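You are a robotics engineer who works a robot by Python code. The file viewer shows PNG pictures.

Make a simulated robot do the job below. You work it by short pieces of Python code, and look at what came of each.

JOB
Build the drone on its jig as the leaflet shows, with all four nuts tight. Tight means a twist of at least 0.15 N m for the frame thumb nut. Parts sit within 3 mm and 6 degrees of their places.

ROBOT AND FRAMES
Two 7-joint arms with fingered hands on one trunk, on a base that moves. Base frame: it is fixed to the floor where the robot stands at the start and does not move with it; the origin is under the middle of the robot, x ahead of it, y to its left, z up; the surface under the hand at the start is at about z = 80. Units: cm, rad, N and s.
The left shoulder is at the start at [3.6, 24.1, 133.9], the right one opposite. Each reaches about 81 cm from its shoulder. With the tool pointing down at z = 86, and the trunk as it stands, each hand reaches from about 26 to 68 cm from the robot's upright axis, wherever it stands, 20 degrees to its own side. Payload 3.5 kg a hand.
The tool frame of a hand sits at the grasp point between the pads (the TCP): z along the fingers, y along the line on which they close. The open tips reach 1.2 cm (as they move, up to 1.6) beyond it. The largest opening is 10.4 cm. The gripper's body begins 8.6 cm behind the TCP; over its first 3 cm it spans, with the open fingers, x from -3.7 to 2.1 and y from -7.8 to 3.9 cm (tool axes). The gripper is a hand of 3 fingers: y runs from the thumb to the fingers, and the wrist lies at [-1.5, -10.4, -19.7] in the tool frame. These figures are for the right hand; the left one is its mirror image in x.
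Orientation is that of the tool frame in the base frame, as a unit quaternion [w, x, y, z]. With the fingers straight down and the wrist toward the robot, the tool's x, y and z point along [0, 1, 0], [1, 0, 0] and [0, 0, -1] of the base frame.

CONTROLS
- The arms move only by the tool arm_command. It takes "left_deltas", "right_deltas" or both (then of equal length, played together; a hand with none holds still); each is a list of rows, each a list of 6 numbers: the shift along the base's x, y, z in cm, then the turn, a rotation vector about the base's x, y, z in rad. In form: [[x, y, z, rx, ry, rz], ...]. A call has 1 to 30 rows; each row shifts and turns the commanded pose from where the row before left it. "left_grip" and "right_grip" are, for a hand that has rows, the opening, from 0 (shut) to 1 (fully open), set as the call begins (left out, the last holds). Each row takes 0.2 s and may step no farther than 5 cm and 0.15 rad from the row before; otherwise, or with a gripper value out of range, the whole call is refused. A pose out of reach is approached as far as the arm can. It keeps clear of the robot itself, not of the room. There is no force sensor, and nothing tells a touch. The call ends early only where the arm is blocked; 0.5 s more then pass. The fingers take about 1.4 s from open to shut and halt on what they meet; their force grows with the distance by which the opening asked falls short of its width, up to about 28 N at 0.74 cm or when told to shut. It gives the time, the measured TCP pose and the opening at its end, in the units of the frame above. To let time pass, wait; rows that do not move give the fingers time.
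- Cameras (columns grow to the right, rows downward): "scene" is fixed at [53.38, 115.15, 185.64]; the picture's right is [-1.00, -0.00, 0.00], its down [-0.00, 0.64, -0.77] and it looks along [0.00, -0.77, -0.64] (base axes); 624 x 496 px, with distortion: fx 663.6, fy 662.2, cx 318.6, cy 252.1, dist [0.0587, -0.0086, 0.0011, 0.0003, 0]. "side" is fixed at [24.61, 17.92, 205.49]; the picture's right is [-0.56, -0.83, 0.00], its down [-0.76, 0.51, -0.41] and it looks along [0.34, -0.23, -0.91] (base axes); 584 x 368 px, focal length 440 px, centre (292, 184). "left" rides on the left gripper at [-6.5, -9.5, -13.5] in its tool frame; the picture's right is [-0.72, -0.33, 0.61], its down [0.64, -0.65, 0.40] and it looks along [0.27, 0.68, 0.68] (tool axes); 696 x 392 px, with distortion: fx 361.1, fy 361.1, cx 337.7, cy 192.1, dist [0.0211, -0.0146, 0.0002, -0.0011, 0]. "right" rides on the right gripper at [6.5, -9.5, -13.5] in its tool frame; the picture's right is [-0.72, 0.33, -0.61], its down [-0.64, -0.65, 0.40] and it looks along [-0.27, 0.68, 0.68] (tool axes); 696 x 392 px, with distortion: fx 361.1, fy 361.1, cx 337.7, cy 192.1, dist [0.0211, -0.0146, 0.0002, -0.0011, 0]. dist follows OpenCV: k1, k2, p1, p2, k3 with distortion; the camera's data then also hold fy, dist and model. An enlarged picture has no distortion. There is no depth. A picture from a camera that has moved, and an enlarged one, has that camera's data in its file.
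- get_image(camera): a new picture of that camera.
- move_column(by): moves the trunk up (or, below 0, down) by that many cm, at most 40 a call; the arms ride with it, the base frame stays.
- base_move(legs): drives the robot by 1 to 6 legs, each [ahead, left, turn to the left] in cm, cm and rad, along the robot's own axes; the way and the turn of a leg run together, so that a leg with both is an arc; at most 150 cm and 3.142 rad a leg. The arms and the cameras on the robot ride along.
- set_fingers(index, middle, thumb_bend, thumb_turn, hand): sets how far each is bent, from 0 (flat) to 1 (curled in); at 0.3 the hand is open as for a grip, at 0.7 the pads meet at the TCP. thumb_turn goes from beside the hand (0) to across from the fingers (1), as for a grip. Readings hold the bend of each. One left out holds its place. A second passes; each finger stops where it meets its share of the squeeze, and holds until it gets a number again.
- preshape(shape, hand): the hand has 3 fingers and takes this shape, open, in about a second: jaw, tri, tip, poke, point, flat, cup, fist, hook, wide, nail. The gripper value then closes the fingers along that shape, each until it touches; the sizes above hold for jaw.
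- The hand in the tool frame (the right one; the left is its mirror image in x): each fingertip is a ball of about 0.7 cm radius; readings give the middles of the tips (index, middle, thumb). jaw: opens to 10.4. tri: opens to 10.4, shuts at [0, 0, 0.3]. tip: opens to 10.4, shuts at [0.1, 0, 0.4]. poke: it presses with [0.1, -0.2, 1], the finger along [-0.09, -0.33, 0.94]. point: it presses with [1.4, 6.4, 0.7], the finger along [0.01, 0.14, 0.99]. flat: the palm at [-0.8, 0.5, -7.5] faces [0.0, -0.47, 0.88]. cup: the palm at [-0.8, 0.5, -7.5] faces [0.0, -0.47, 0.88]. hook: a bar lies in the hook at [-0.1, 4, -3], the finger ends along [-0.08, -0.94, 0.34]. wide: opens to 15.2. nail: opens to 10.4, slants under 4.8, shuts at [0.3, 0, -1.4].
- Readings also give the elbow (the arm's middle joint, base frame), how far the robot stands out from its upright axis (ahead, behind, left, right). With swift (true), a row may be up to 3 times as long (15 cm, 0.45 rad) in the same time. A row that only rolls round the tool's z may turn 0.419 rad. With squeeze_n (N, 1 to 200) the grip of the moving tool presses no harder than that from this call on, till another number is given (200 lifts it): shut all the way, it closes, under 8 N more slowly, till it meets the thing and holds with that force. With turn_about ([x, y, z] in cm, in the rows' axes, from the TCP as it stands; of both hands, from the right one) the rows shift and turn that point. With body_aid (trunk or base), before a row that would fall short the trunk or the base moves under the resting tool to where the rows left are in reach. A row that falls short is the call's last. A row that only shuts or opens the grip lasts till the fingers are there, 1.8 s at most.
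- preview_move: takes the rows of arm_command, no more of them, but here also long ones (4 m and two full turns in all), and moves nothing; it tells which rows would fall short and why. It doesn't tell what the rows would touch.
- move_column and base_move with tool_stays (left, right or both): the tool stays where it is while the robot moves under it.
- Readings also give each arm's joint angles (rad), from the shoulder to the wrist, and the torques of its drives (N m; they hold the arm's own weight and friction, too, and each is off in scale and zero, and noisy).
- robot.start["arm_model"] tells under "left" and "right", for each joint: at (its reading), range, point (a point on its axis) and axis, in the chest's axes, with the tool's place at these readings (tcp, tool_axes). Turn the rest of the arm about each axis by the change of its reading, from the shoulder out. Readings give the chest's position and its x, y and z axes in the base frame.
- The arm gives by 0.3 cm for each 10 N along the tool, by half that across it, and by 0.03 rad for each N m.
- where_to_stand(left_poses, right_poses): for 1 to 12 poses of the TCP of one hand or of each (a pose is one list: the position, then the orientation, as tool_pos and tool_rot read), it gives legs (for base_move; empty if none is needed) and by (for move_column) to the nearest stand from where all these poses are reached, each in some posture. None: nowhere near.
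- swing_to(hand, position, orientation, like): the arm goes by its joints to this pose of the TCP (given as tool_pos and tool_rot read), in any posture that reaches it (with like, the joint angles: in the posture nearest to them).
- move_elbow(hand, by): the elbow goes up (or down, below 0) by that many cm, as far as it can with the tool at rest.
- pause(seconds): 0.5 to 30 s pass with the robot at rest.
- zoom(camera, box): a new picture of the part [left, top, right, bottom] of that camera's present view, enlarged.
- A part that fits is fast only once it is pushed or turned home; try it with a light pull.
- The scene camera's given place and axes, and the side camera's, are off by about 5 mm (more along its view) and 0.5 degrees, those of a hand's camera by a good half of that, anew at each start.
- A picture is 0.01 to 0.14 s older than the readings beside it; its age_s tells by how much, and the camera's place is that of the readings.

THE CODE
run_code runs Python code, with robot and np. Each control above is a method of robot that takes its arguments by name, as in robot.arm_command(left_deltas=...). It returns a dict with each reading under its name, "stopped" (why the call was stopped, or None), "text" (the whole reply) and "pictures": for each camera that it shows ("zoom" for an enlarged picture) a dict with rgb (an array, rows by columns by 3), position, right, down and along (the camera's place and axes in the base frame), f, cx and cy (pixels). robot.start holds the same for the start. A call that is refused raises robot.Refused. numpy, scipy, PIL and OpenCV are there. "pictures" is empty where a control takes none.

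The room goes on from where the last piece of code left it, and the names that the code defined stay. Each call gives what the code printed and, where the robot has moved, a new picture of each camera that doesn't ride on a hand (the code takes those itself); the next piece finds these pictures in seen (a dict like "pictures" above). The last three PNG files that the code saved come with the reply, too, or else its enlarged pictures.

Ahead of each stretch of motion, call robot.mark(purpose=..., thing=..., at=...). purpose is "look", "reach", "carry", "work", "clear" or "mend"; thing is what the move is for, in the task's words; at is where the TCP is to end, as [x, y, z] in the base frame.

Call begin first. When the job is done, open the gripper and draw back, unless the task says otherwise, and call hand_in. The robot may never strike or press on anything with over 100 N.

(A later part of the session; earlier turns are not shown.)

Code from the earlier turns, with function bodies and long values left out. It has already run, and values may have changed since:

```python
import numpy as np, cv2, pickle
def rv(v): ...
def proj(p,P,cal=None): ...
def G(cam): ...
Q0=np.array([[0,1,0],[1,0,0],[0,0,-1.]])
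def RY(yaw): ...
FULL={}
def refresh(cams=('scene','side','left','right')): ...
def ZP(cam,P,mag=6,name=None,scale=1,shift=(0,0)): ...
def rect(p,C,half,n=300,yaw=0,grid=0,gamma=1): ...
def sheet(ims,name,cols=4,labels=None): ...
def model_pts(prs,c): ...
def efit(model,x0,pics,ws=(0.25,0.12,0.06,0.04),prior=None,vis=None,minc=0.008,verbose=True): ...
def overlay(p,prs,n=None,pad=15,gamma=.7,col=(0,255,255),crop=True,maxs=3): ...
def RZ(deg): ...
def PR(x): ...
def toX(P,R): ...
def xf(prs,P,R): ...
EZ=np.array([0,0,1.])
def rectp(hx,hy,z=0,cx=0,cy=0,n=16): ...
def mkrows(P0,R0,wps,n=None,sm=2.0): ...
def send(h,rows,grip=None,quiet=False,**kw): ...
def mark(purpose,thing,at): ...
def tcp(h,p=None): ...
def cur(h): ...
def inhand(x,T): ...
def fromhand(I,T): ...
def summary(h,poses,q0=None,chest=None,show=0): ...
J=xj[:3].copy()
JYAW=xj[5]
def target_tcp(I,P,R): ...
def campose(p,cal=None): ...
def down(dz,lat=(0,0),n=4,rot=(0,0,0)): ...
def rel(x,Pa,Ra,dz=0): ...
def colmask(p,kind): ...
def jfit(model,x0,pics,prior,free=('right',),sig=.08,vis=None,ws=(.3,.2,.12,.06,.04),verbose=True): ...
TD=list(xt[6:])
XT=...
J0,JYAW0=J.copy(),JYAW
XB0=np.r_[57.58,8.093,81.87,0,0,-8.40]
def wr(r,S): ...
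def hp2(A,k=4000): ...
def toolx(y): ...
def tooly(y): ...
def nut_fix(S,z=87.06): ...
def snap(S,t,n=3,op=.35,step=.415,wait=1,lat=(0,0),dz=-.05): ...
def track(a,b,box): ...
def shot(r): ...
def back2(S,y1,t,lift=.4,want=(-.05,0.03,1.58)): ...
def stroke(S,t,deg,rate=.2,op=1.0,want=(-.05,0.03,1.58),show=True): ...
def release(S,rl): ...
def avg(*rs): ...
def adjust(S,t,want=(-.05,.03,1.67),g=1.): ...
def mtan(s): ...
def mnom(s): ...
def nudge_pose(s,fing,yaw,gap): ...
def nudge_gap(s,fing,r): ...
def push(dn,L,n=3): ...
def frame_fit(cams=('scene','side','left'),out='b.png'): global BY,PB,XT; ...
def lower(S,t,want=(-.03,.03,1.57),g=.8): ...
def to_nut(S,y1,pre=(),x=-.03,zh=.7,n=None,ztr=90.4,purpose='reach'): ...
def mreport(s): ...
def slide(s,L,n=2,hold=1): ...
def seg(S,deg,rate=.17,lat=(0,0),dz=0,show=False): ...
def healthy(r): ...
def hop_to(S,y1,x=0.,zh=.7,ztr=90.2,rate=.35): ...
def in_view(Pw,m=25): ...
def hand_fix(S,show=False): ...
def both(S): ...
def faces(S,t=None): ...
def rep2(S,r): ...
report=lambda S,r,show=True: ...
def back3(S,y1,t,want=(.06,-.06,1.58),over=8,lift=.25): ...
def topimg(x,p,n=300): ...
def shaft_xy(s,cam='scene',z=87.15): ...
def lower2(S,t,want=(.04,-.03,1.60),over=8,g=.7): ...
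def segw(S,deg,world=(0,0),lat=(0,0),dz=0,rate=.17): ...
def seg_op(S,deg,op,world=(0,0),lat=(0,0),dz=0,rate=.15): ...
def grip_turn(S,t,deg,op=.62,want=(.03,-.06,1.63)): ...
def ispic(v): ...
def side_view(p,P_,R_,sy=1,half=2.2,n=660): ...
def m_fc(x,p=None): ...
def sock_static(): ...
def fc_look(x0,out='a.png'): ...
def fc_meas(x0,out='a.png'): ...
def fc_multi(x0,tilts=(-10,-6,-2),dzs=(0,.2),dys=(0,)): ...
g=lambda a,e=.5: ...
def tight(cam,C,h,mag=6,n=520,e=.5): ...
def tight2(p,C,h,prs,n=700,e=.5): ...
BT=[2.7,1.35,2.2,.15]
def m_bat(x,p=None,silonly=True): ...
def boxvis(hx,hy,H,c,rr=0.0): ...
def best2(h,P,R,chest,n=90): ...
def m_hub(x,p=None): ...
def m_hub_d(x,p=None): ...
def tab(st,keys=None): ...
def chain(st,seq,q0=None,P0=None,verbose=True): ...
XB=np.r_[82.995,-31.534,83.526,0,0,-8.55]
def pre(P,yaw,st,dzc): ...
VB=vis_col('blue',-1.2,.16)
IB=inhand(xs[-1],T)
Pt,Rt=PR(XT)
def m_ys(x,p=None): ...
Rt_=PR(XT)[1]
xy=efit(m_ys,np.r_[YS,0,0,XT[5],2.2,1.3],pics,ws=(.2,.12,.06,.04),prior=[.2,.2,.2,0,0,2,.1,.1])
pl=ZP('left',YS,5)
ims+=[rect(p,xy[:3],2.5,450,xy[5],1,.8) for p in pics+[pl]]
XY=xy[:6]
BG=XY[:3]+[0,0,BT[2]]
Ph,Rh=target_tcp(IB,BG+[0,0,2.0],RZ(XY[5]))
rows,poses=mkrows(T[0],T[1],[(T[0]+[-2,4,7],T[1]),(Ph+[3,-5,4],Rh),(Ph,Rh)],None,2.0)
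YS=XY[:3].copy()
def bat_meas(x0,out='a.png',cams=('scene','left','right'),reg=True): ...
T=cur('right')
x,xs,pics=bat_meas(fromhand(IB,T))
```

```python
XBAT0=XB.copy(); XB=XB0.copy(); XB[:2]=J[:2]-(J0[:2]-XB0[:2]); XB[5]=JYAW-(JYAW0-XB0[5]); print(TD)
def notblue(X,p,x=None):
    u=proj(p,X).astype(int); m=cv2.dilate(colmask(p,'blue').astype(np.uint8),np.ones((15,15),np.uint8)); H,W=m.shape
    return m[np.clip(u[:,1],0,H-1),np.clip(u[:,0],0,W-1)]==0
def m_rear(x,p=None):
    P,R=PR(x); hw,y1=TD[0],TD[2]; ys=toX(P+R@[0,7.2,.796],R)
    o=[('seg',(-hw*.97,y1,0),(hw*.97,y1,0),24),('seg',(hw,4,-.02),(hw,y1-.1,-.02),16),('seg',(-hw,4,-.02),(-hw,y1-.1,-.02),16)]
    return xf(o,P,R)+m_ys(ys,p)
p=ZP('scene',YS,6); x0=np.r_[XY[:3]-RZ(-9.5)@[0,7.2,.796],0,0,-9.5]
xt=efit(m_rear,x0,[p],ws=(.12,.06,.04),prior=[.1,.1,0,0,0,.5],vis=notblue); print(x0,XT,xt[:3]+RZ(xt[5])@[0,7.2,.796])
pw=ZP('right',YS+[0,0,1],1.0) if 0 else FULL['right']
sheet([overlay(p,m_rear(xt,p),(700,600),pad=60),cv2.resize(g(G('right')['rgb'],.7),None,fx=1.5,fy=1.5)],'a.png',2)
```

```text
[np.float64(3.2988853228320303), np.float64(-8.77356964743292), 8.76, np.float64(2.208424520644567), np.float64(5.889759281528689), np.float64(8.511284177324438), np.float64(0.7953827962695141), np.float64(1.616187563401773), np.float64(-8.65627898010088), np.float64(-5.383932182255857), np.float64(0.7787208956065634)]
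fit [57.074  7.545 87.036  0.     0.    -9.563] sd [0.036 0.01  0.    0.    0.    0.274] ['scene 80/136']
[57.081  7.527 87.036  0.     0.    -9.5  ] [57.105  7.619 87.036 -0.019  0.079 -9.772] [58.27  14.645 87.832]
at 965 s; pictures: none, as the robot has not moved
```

View /workdir/runs/start0/a.png

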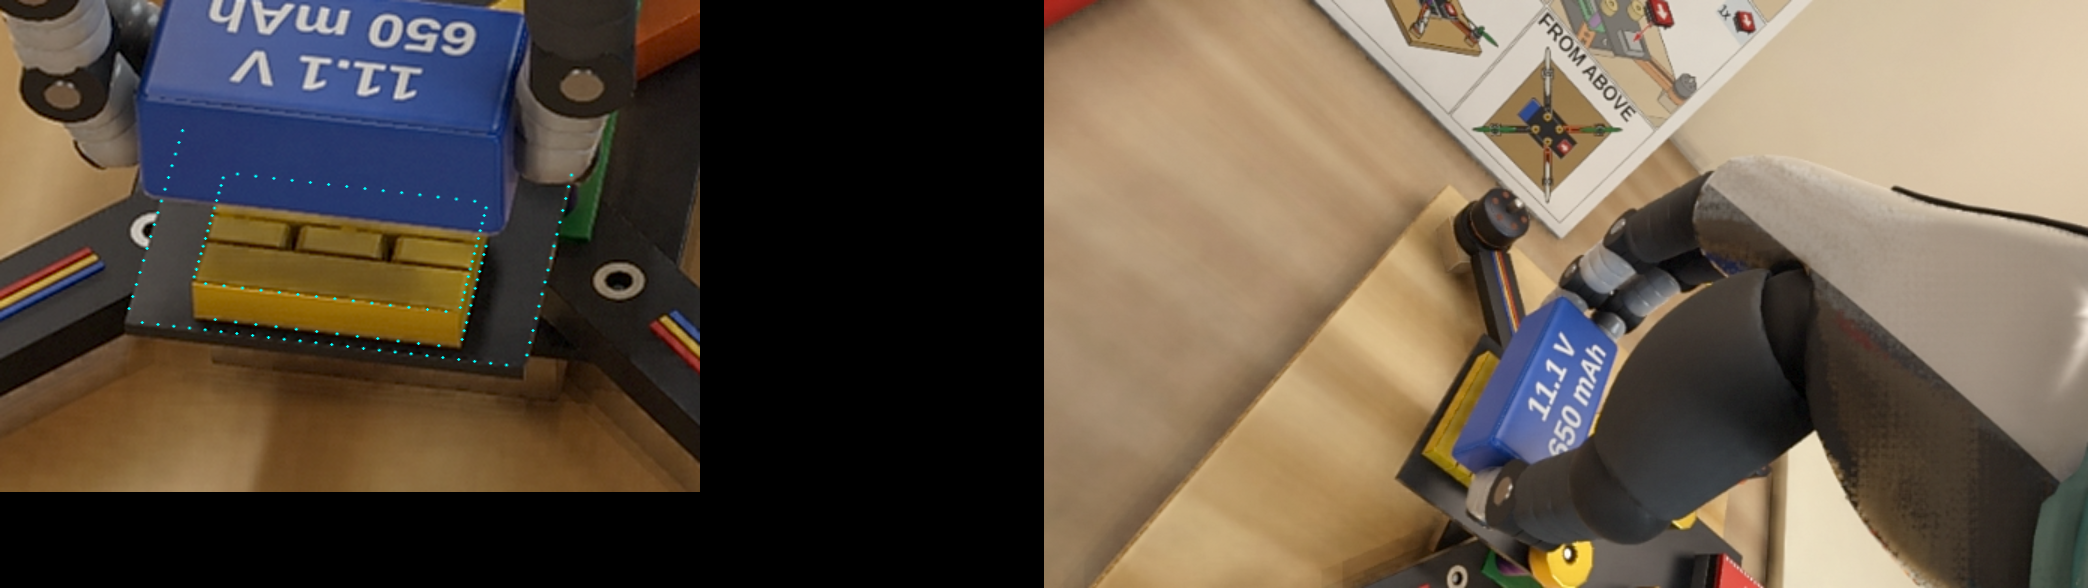

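```python
XT=np.r_[57.075,7.54,87.036,0,0,-9.52]; Pt,Rt=PR(XT); XY=np.r_[Pt+Rt@[0,7.2,.796],0,0,XT[5]]; YS=XY[:3].copy(); BG=YS+[0,0,BT[2]]; print(XY)
def S_(a,b,n): return ('seg',np.array(a,float),np.array(b,float),n)
hw=3.3
ST={'scene':[],
 'left':[S_((-3.2,8.76,0),(3.0,8.76,0),16),S_((-hw,3.5,-.02),(-hw,8.7,-.02),16),S_((-2.15,8.5,.796),(2.15,8.5,.796),14),S_((-2.15,8.5,0),(2.15,8.5,0),14),S_((-2.2,5.95,.796),(-2.2,8.45,.796),12),S_((-2.2,5.95,0),(-2.2,8.45,0),12),
         S_((-2.2,8.5,.05),(-2.2,8.5,.75),4),S_((-2.2,5.9,.05),(-2.2,5.9,.75),5),S_((2.2,8.5,.05),(2.2,8.5,.75),5),('circ',(2.4,2.4,1.424),EZ,1.075,24),('circ',(-2.4,2.4,1.424),EZ,1.075,24)],
 'right':[S_((-3.2,8.76,0),(3.2,8.76,0),20),S_((-hw,7.0,-.02),(-hw,8.7,-.02),10),S_((-hw,2.,-.02),(-hw,4.5,-.02),8),S_((-2.15,8.5,.796),(2.15,8.5,.796),14),S_((-2.15,8.5,0),(2.15,8.5,0),14),S_((-2.2,7.3,0),(-2.2,8.45,0),8),S_((-2.2,7.5,.796),(-2.2,8.45,.796),8),
          S_((2.2,8.5,.05),(2.2,8.5,.75),5),('circ',(-2.4,2.4,1.424),EZ,1.075,24)]}
def joint(model,x0,pics,static,prior,visf,C,ws=(.25,.15,.1,.06,.04),sig=(.2,.4),verbose=True,kind='blue'):
    """part pose + a small rigid shift of each hand camera, tied to fixed things"""
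    fr=[c for c in('left','right') if any(p['cam']==c for p in pics)]; n=len(x0)
    def tf(y,p):
        if p['cam'] not in fr: return np.zeros(3),np.eye(3)
        i=n+6*fr.index(p['cam']); R=rv(np.radians(y[i+3:i+6])); return C+y[i:i+3]-R@C,R
    def full(y,p): return xf(model(y[:n],p)+static[p['cam']],*tf(y,p))
    def vis(X,p,y):
        N=len(model_pts(model(y[:n],p),campose(p)[1])[0]); t,R=tf(y,p); P_,R_=PR(y[:6]); xx=toX(t+R@P_,R@R_)
        a=visf(X[:N],p,xx) if visf else np.ones(N,bool)
        if len(X)==N: return a
        if kind is None: return np.r_[a,np.ones(len(X)-N,bool)]
        u=proj(p,X[N:]).astype(int); m=cv2.dilate(colmask(p,kind).astype(np.uint8),np.ones((11,11),np.uint8)); H,W=m.shape
        return np.r_[a,m[np.clip(u[:,1],0,H-1),np.clip(u[:,0],0,W-1)]==0]
    y=efit(full,np.r_[x0,np.zeros(6*len(fr))],pics,ws=ws,prior=list(prior)+([sig[0]]*3+[sig[1]]*3)*len(fr),vis=vis,verbose=verbose)
    return y[:n],y,full,tf
def bat_meas(x0,out='a.png',cams=('scene','left','right'),verbose=True):
    refresh(cams); pics=[ZP(c,YS+[0,-.8 if c!='scene' else 0,1.5],{'right':1.3,'left':3.2}.get(c,6)) for c in cams]
    st={c:xf(v,*PR(XT)) for c,v in ST.items()}
    x,y,full,tf=joint(m_bat,x0,pics,st,[.3,.3,.3,3,3,3],VB,YS,verbose=verbose)
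    if out: sheet([overlay(p,full(y,p),(620,620),pad=30) for p in pics],out,3)
    rel(x,BG,RZ(XY[5])); P_,R_=PR(x); tip=RZ(-XY[5])@(P_+R_@[0,0,-BT[2]-.7]-YS); print('blade tips in socket axes',tip.round(3))
    t,R=tf(y,pics[-1]); T=tcp('right',FULL['right']); T=(R.T@(T[0]-t),R.T@T[1]); return x,T,tip
x,T,tip=bat_meas(x); I=inhand(x,T); print(I[0].round(2),toX(np.zeros(3),RY(0)@I[1])[3:].round(2),T[0])
```

```text
[58.266 14.641 87.832  0.     0.    -9.52 ]
fit [58.253 14.801 92.257 -0.811  0.542 -9.572 -0.172  0.108  0.133  0.475  0.892 -0.157  0.05  -0.014  0.095  0.046 -0.036 -0.348] sd [0.013 0.023 0.014 0.674 0.429 0.26  0.061 0.032 0.041 0.147 0.159 0.155 0.016 0.018 0.029 0.225 0.351 0.301] ['scene 63/96', 'left 122/242', 'right 120/207']
off [-0.013  0.161] height 2.04 tilt x,y, yaw [-0.81  0.54 -0.05]
blade tips in socket axes [-0.061  0.108  1.336]
[-0.13 -0.14 -1.05] [ 1.21 -0.41 -0.95] [58.395 14.872 91.206]
at 965 s; pictures: a.png
```

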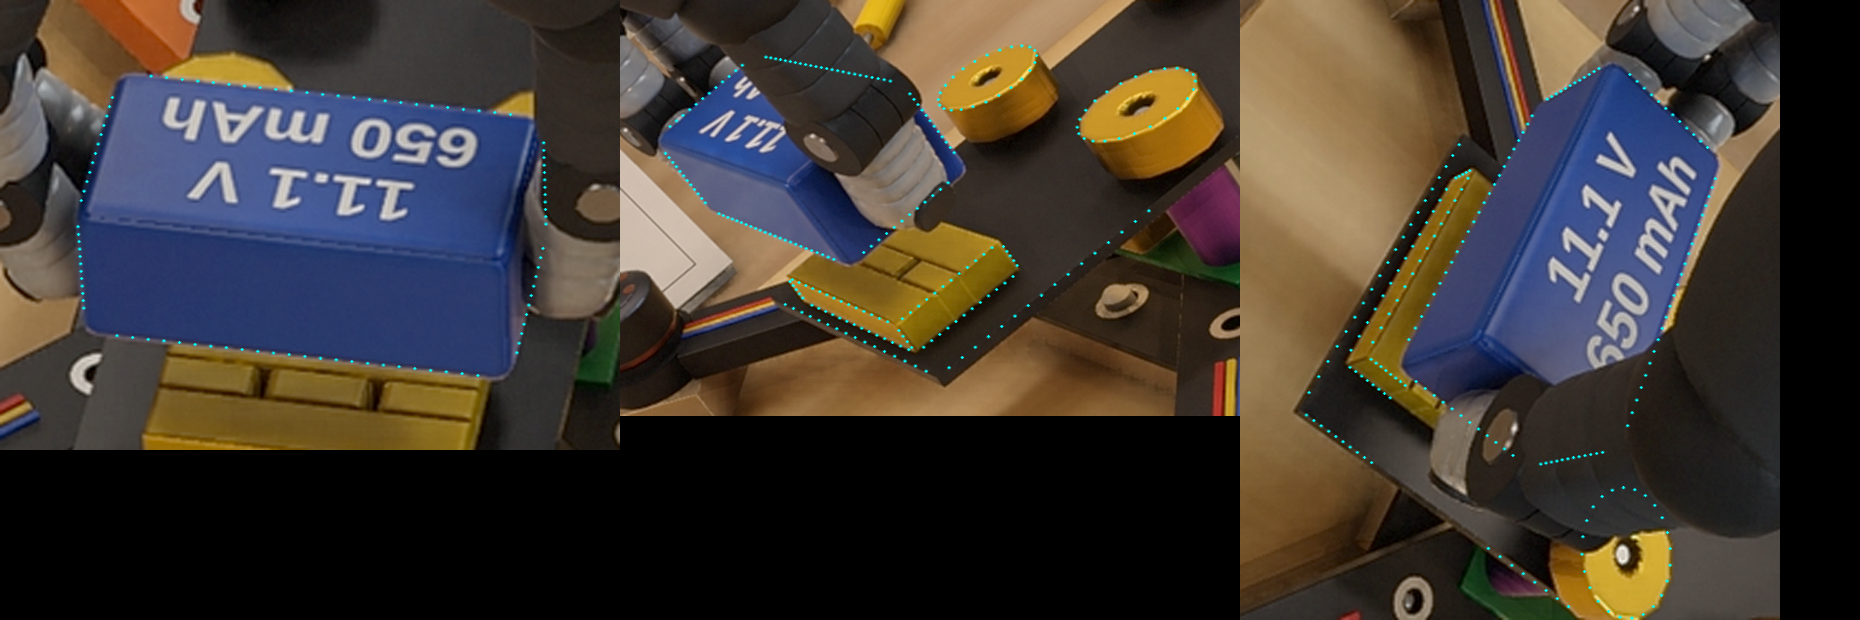

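```python
lat=RZ(XY[5])@np.array([.055,-.085,0])
r=down(1.1,lat[:2],3,rot=(np.radians(.5),np.radians(-.4),0))
x0=x.copy(); x0[:3]+=lat+[0,0,-1.1]; x0[3:5]=0
x,T,tip=bat_meas(x0); I=inhand(x,T); print(I[0].round(2),toX(np.zeros(3),RY(0)@I[1])[3:].round(2),T[0]); tq0=np.array(r['right_joint torques'])
```

```text
r t=965.6 [58.44 14.96 90.07] tilt/yaw [-1.35  0.35 -8.92] w 5.19 q [ 1.79  0.22 -1.78  1.78  1.07 -1.77  2.19] elb [ 58. -10. 116.] clr 30 
fit [58.321 14.807 91.149 -0.842 -1.672 -9.359 -0.167  0.118  0.146  0.619  0.87  -0.115 -0.049 -0.037  0.079  0.157  0.051  0.328] sd [0.01  0.025 0.014 0.742 0.417 0.21  0.061 0.033 0.042 0.149 0.166 0.144 0.014 0.018 0.035 0.33  0.495 0.203] ['scene 41/96', 'left 145/242', 'right 101/207']
off [0.056 0.166] height 0.93 tilt x,y, yaw [-0.84 -1.67  0.16]
blade tips in socket axes [0.124 0.143 0.229]
[-0.1  -0.28 -1.09] [ 0.94 -1.74 -0.18] [58.609 14.83  90.056]
at 966 s; pictures: scene, side, a.png
```

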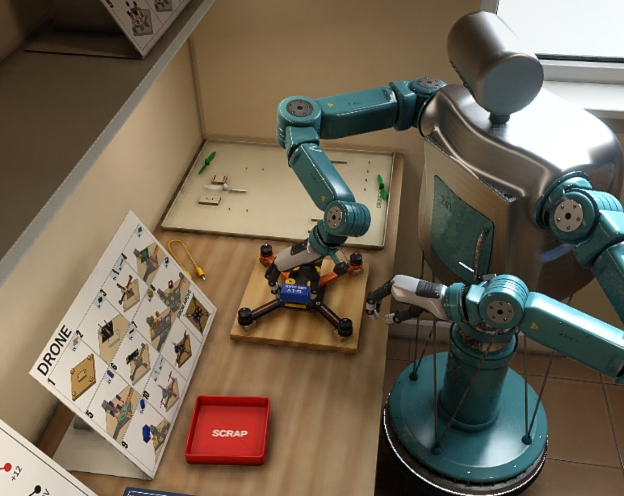

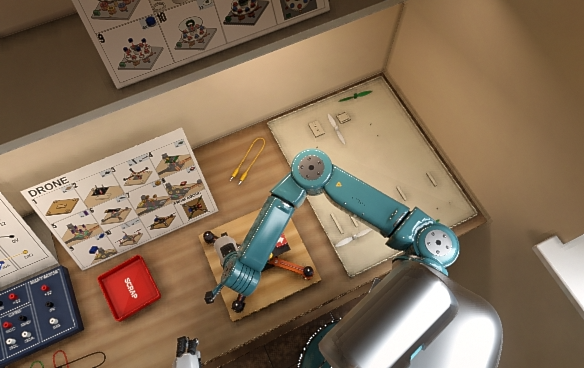

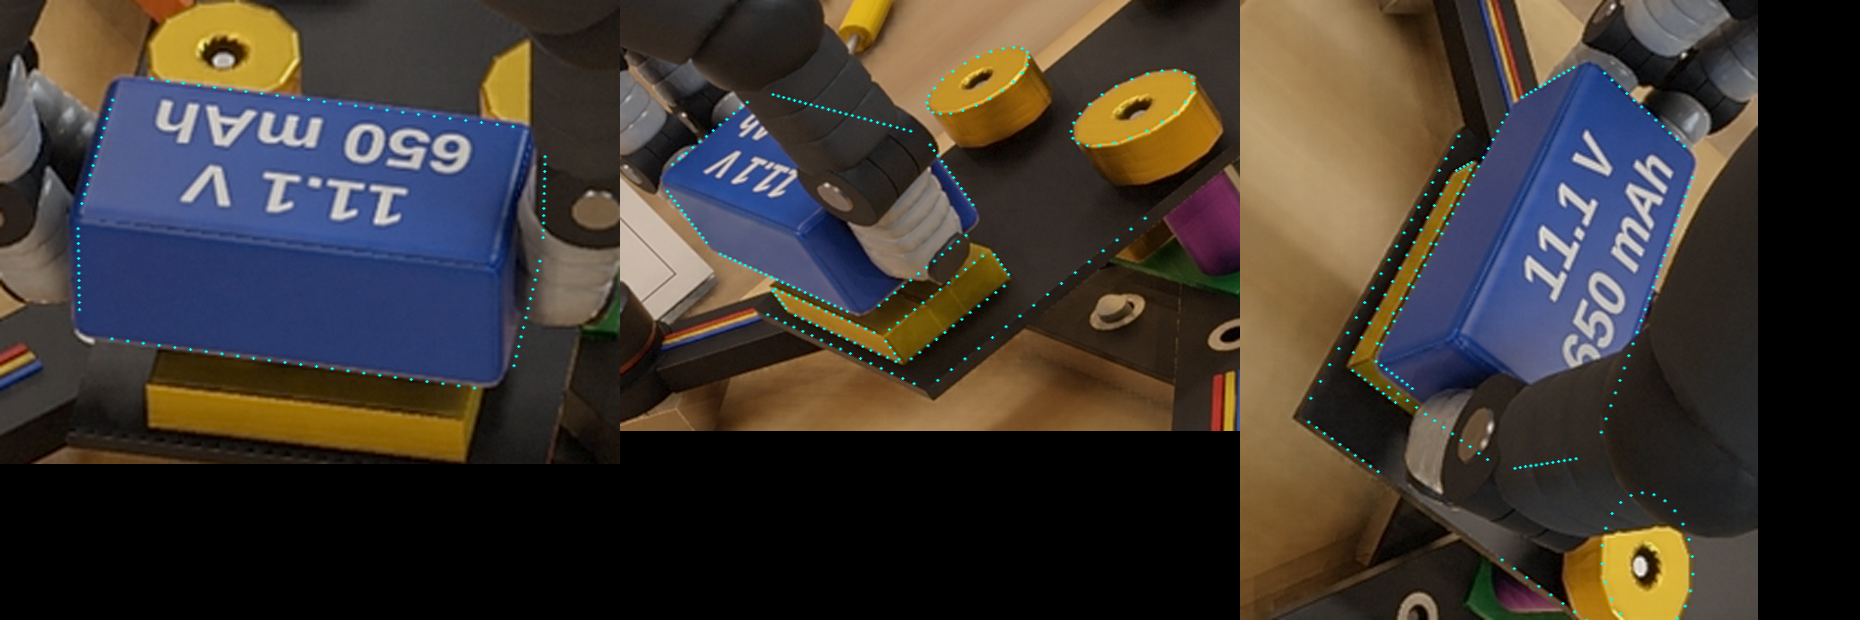

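```python
def cmap(p,kind):
    a=p['rgb'].astype(np.float32)+6; r_,g_,b_=a[...,0],a[...,1],a[...,2]
    v={'blue':lambda:(b_-np.maximum(r_,g_)-8)/45.,'green':lambda:(g_-np.maximum(r_,b_)-3)/25.}[kind]()
    q={k:v_ for k,v_ in p.items() if not k.startswith('_')}; q['rgb']=np.repeat((30+200*np.clip(v,0,1))[...,None],3,2).astype(np.uint8); q['part']=1; q['orig']=p; return q
def joint2(model,x0,pics,static,prior,visf,C,ws=(.3,.2,.1,.06,.04),sig=(.2,.4),verbose=True,kind='blue'):
    fr=[c for c in('left','right') if any(p['cam']==c for p in pics)]; n=len(x0)
    def tf(y,p):
        if p['cam'] not in fr: return np.zeros(3),np.eye(3)
        i=n+6*fr.index(p['cam']); R=rv(np.radians(y[i+3:i+6])); return C+y[i:i+3]-R@C,R
    def full(y,p): return xf(model(y[:n],p) if p.get('part') else static[p['cam']],*tf(y,p))
    def vis(X,p,y):
        if p.get('part'):
            t,R=tf(y,p); P_,R_=PR(y[:6]); return visf(X,p,toX(t+R@P_,R@R_))
        u=proj(p,X).astype(int); m=cv2.dilate(colmask(p,kind).astype(np.uint8),np.ones((11,11),np.uint8)); H,W=m.shape
        return m[np.clip(u[:,1],0,H-1),np.clip(u[:,0],0,W-1)]==0
    ps=[cmap(p,kind) for p in pics]+[p for p in pics if p['cam'] in fr]
    y=efit(full,np.r_[x0,np.zeros(6*len(fr))],ps,ws=ws,prior=list(prior)+([sig[0]]*3+[sig[1]]*3)*len(fr),vis=vis,verbose=verbose)
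    return y[:n],y,(lambda y,p:xf(model(y[:n],p)+static[p['cam']],*tf(y,p))),tf,ps
def vis_bat(X,p,x):
    """silhouette points that no finger hides (by hand, in the battery's frame)"""
    P_,R_=PR(x); L=(X-P_)@R_; c=p['cam']
    if c=='scene': return ~((L[:,0]<-2.6)&(L[:,1]<.4))
    if c=='left': return ((L[:,1]>1.1))|((L[:,0]>2.6)&(L[:,1]>-.2))|((L[:,0]<-2.6)&(L[:,1]<-1.1)&(L[:,2]<-.9))|((L[:,0]<-2.6)&(L[:,1]>.7))
    return ((L[:,1]>1.1))|(L[:,0]>2.6)|((L[:,1]<-1.1)&(L[:,0]>-.3))|((L[:,0]<-2.6)&(L[:,1]>.6))
def bat_meas(x0,out='a.png',cams=('scene','left','right'),verbose=True,prior=[.3,.3,.3,3,3,3]):
    refresh(cams); pics=[ZP(c,YS+[0,-.8 if c!='scene' else 0,1.5],{'right':1.3,'left':3.2}.get(c,6)) for c in cams]
    st={c:xf(v,*PR(XT)) for c,v in ST.items()}
    x,y,full,tf,ps=joint2(m_bat,x0,pics,st,prior,vis_bat,YS,verbose=verbose)
    if out: sheet([overlay(p,full(y,p),(620,560),pad=30) for p in pics]+[overlay(p,full(y,p)[:6],(620,500),pad=30) for p in ps[:3]],out,3)
    rel(x,BG,RZ(XY[5])); P_,R_=PR(x); tip=RZ(-XY[5])@(P_+R_@[0,0,-BT[2]-.7]-YS); print('blade tips in socket axes',tip.round(3))
    t,R=tf(y,pics[-1]); T=tcp('right',FULL['right']); T=(R.T@(T[0]-t),R.T@T[1]); I=inhand(x,T); print('in hand',I[0].round(2),toX(np.zeros(3),RY(0)@I[1])[3:].round(2),T[0]); return x,T,tip
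x0=x.copy(); x0[0]+=.1; x0[3:5]=0
x,T,tip=bat_meas(x0)
```

```text
fit [ 58.442  14.754  91.177  -0.407   0.202 -10.016  -0.176   0.124   0.154   0.632   0.874  -0.119  -0.018  -0.078  -0.02    0.453   0.437   0.428] sd [0.012 0.021 0.014 0.732 0.408 0.25  0.064 0.035 0.045 0.164 0.157 0.149 0.014 0.019 0.036 0.319 0.434 0.185] ['scene 60/96', 'left 47/96', 'right 61/96', 'left 98/146', 'right 49/111']
off [0.176 0.113] height 0.95 tilt x,y, yaw [-0.41  0.2  -0.5 ]
blade tips in socket axes [0.148 0.117 0.255]
in hand [-0.18 -0.09 -1.02] [ 1.31  0.6  -0.71] [58.562 14.882 90.156]
at 966 s; pictures: a.png
```

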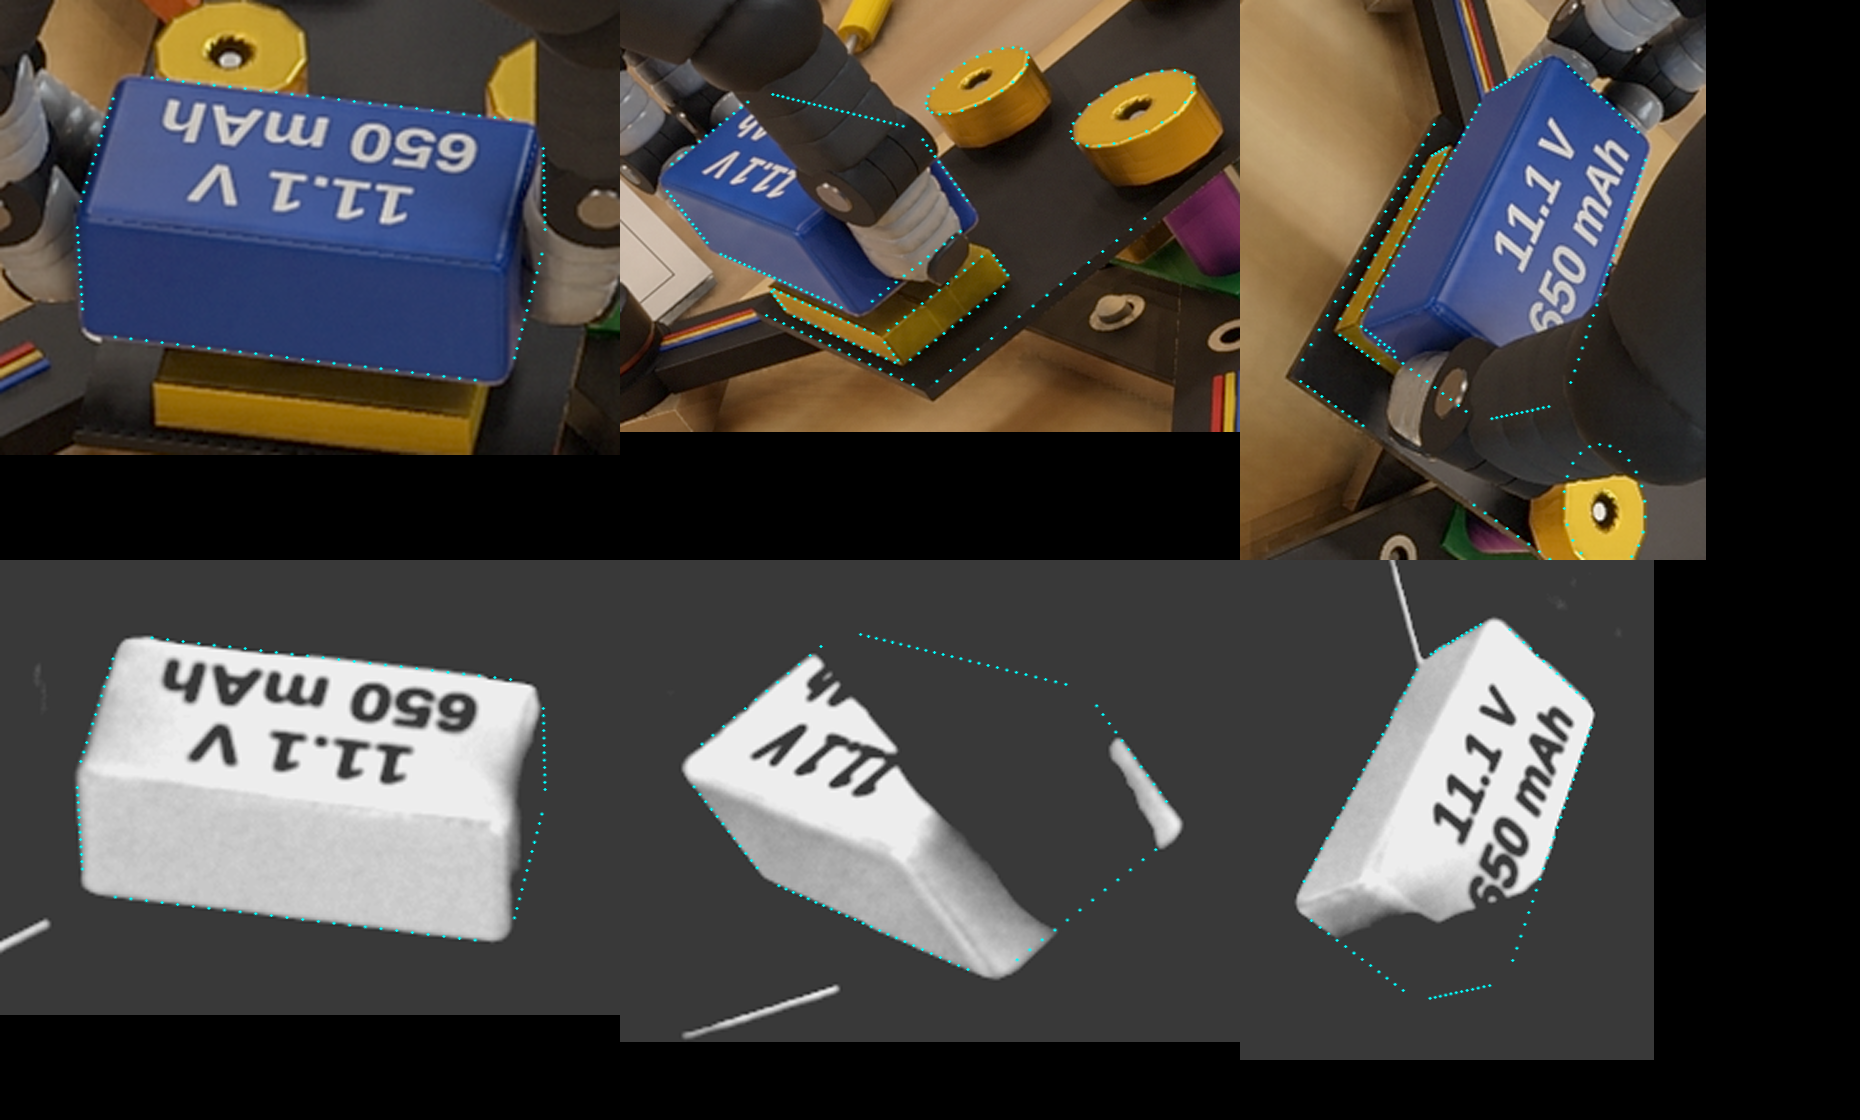

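```python
lat=RZ(XY[5])@np.array([-.14,-.11,0])
r=down(.1,lat[:2],2,rot=(0,0,np.radians(.3)))
x0=x.copy(); x0[:3]+=lat+[0,0,-.1]; x0[3:5]=0
x,T,tip=bat_meas(x0); tq0=np.array(r['right_joint torques']); w=wr(r,(1,1))
```

```text
r t=966.5 [58.26 14.83 90.12] tilt/yaw [-1.43  0.44 -8.92] w 5.19 q [ 1.79  0.22 -1.78  1.78  1.07 -1.77  2.19] elb [ 58. -10. 116.] clr 30 
fit [58.221 14.651 91.11  -0.766  0.229 -9.953 -0.175  0.127  0.151  0.659  0.848 -0.125 -0.017 -0.091 -0.074  0.315  0.172  0.347] sd [0.012 0.023 0.014 0.716 0.406 0.242 0.066 0.036 0.047 0.169 0.155 0.147 0.015 0.018 0.037 0.298 0.436 0.183] ['scene 57/96', 'left 49/96', 'right 63/96', 'left 102/146', 'right 51/111']
off [-0.044  0.01 ] height 0.89 tilt x,y, yaw [-0.77  0.23 -0.43]
blade tips in socket axes [-0.051 -0.04   0.188]
in hand [-0.17 -0.1  -1.01] [ 0.96  0.18 -0.69] [58.345 14.773 90.094]
   Ftool [ 0.3  0.4 -0.6] cw 0.01+-0.06
at 967 s; pictures: scene, side, a.png
```

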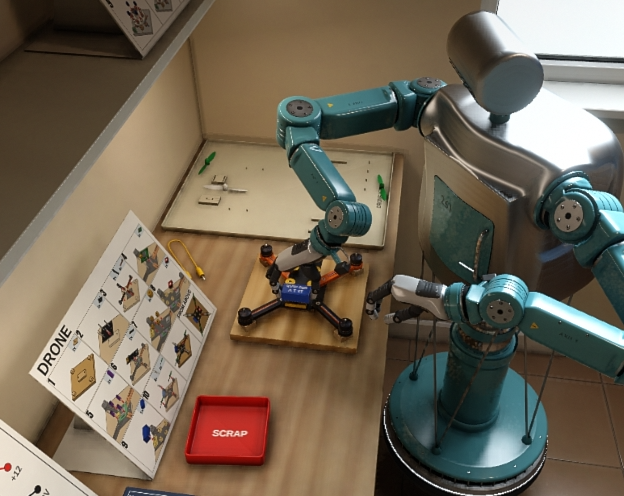

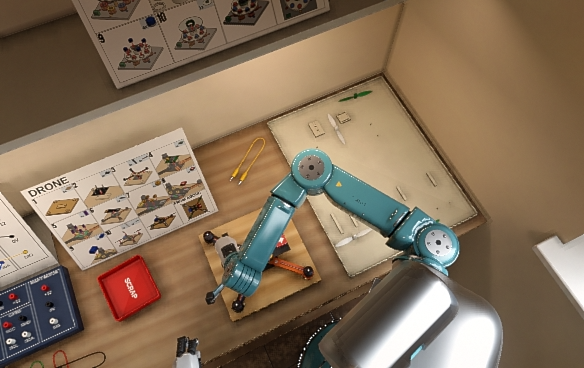

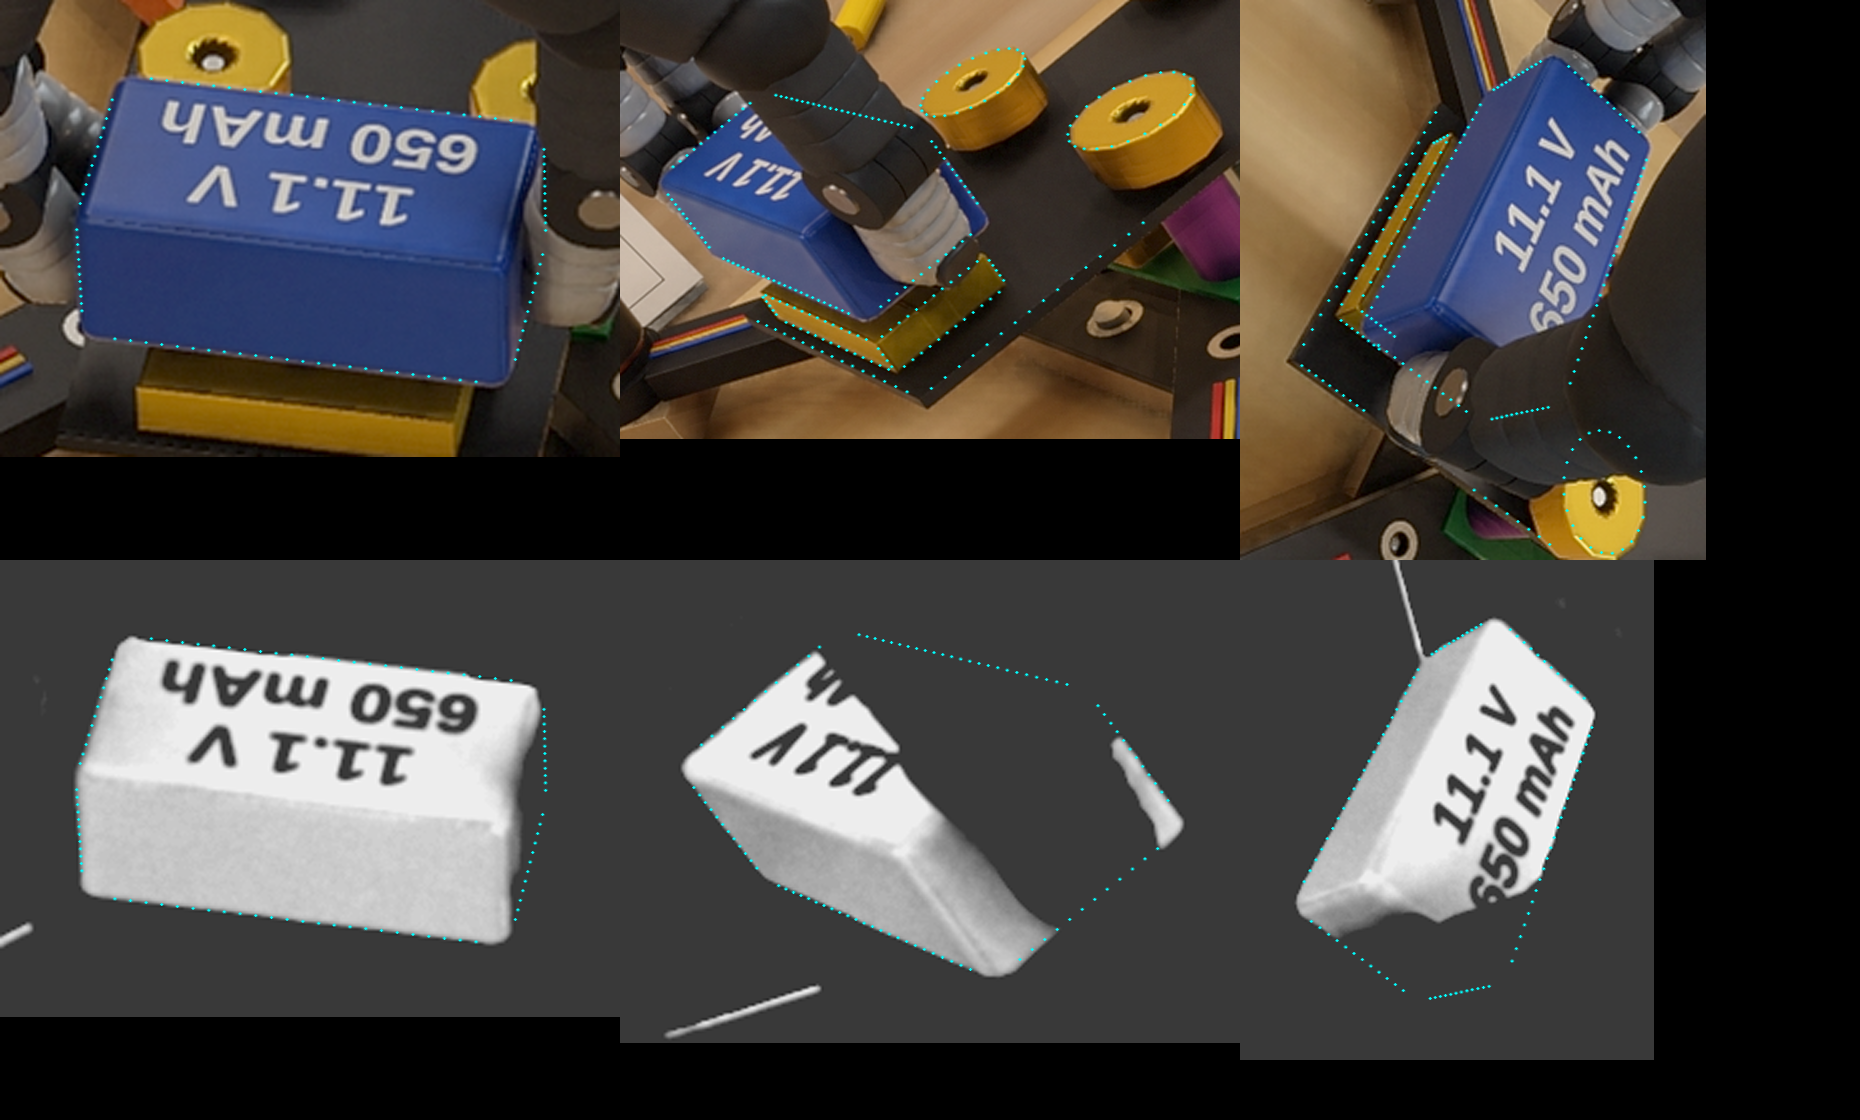

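```python
mark('work','blue battery',[58.35,14.8,89.2])
lat=RZ(XY[5])@np.array([.015,.025,0])
r=down(.65,lat[:2],3)
x0=x.copy(); x0[:3]+=lat+[0,0,-.5]; x0[3:5]=0
x,T,tip=bat_meas(x0); w=wr(r,(1,1)); print(r['right_fingertips'])
```

```text
r t=967.4 [58.26 14.75 89.73] tilt/yaw [-1.35  0.35 -9.08] w 5.22 q [ 1.78  0.22 -1.78  1.78  1.06 -1.77  2.2 ] elb [ 58. -10. 115.] clr 29 
fit [58.233 14.659 90.793 -0.849  0.499 -9.915 -0.268  0.183  0.217  0.89   0.887 -0.108 -0.145  0.018 -0.     0.458  0.001  0.429] sd [0.011 0.021 0.013 0.661 0.402 0.242 0.069 0.037 0.048 0.165 0.164 0.144 0.015 0.017 0.036 0.312 0.392 0.179] ['scene 61/96', 'left 45/96', 'right 53/96', 'left 97/146', 'right 41/111']
off [-0.033  0.019] height 0.57 tilt x,y, yaw [-0.85  0.5  -0.4 ]
blade tips in socket axes [-0.055 -0.037 -0.128]
in hand [-0.18 -0.12 -1.09] [ 0.78  0.3  -0.53] [58.377 14.781 89.696]
   Ftool [-0.5  1.5  8.4] cw -0.17+-0.06
[[0.65, 3.3, 0.42], [-1.16, 3.34, 0.4], [-0.09, -3.59, 0.29]]
at 967 s; pictures: scene, side, a.png
```

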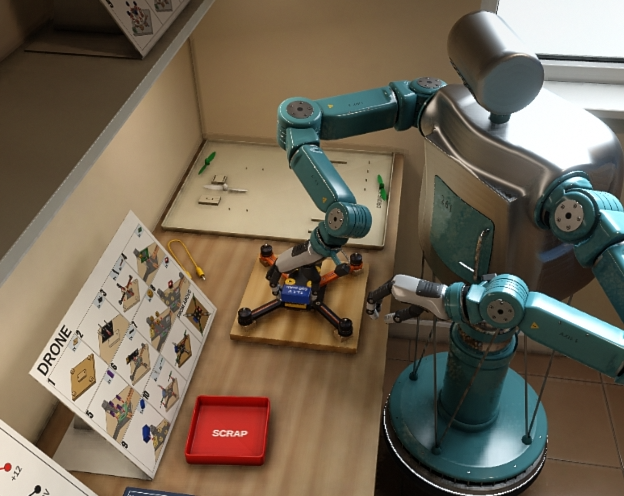

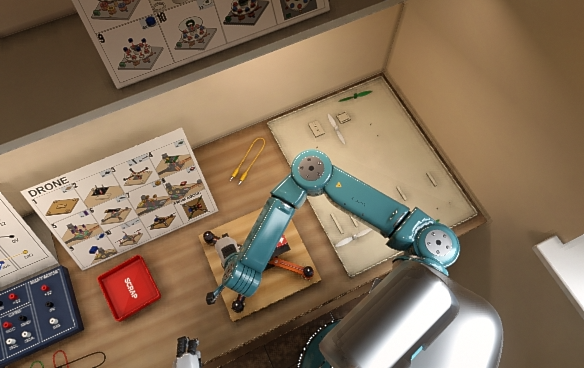

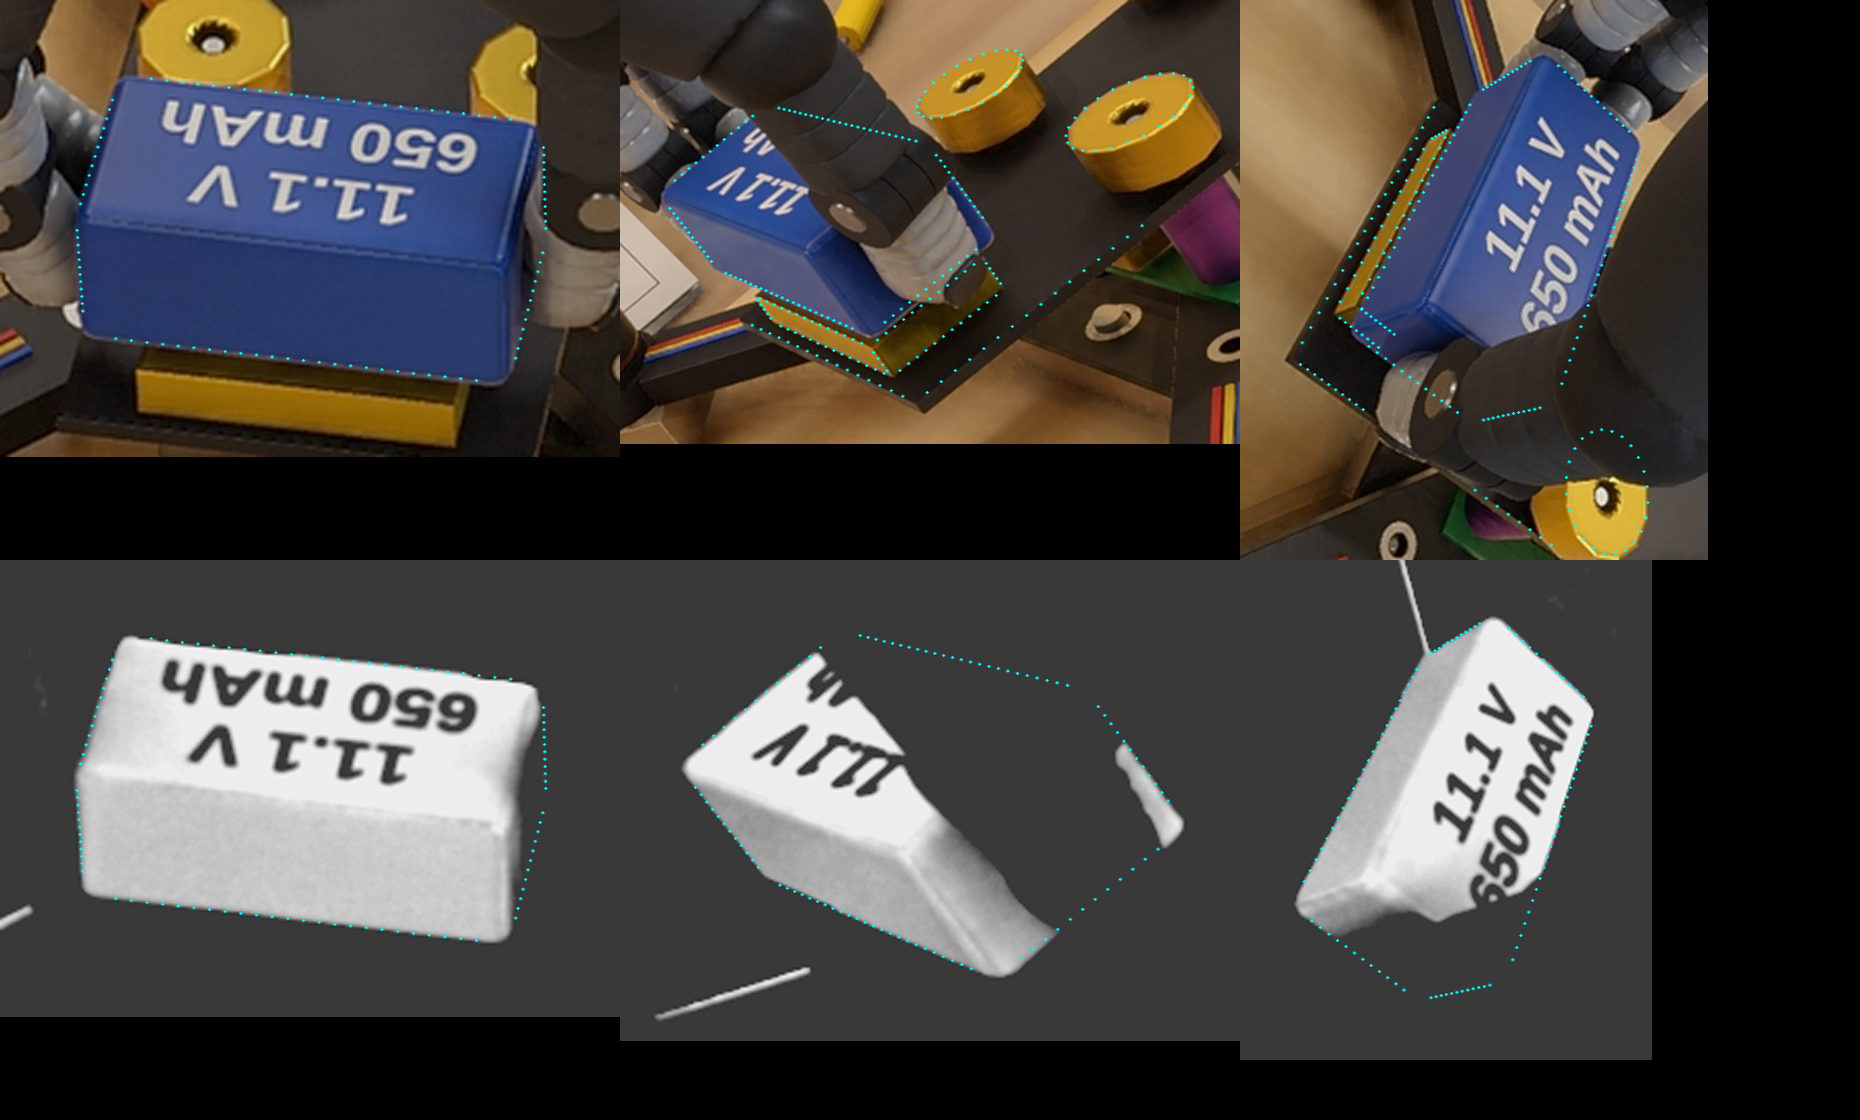

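```python
lat=RZ(XY[5])@np.array([.05,.03,0])
r=down(.7,lat[:2],3)
x0=x.copy(); x0[2]-=.25; x0[3:5]=0
print(r['right_fingertips']); w=wr(r,(1,1))
x,T,tip=bat_meas(x0)
```

```text
r t=968.3 [58.37 14.87 89.2 ] tilt/yaw [-1.27  0.43 -9.08] w 5.2 q [ 1.77  0.22 -1.79  1.77  1.04 -1.76  2.19] elb [ 58. -10. 115.] clr 29 
[[0.62, 3.18, 0.4], [-1.12, 3.27, 0.26], [-0.09, -3.73, 0.24]]
   Ftool [0.  2.8 9.9] cw -0.14+-0.06
fit [58.275 14.7   90.272 -2.406 -0.08  -8.396 -0.302  0.235  0.044  0.833  1.041 -0.271 -0.057  0.112  0.032  0.674  0.1    0.324] sd [0.012 0.03  0.017 0.844 0.403 0.317 0.074 0.039 0.051 0.177 0.156 0.18  0.02  0.025 0.05  0.497 0.535 0.265] ['scene 57/96', 'left 44/96', 'right 36/96', 'left 73/146', 'right 39/111']
off [0.01  0.059] height 0.05 tilt x,y, yaw [-2.41 -0.08  1.12]
blade tips in socket axes [ 0.025 -0.067 -0.647]
in hand [-0.19 -0.32 -1.19] [-0.47 -0.39  0.93] [58.62  14.799 89.074]
at 968 s; pictures: scene, side, a.png
```

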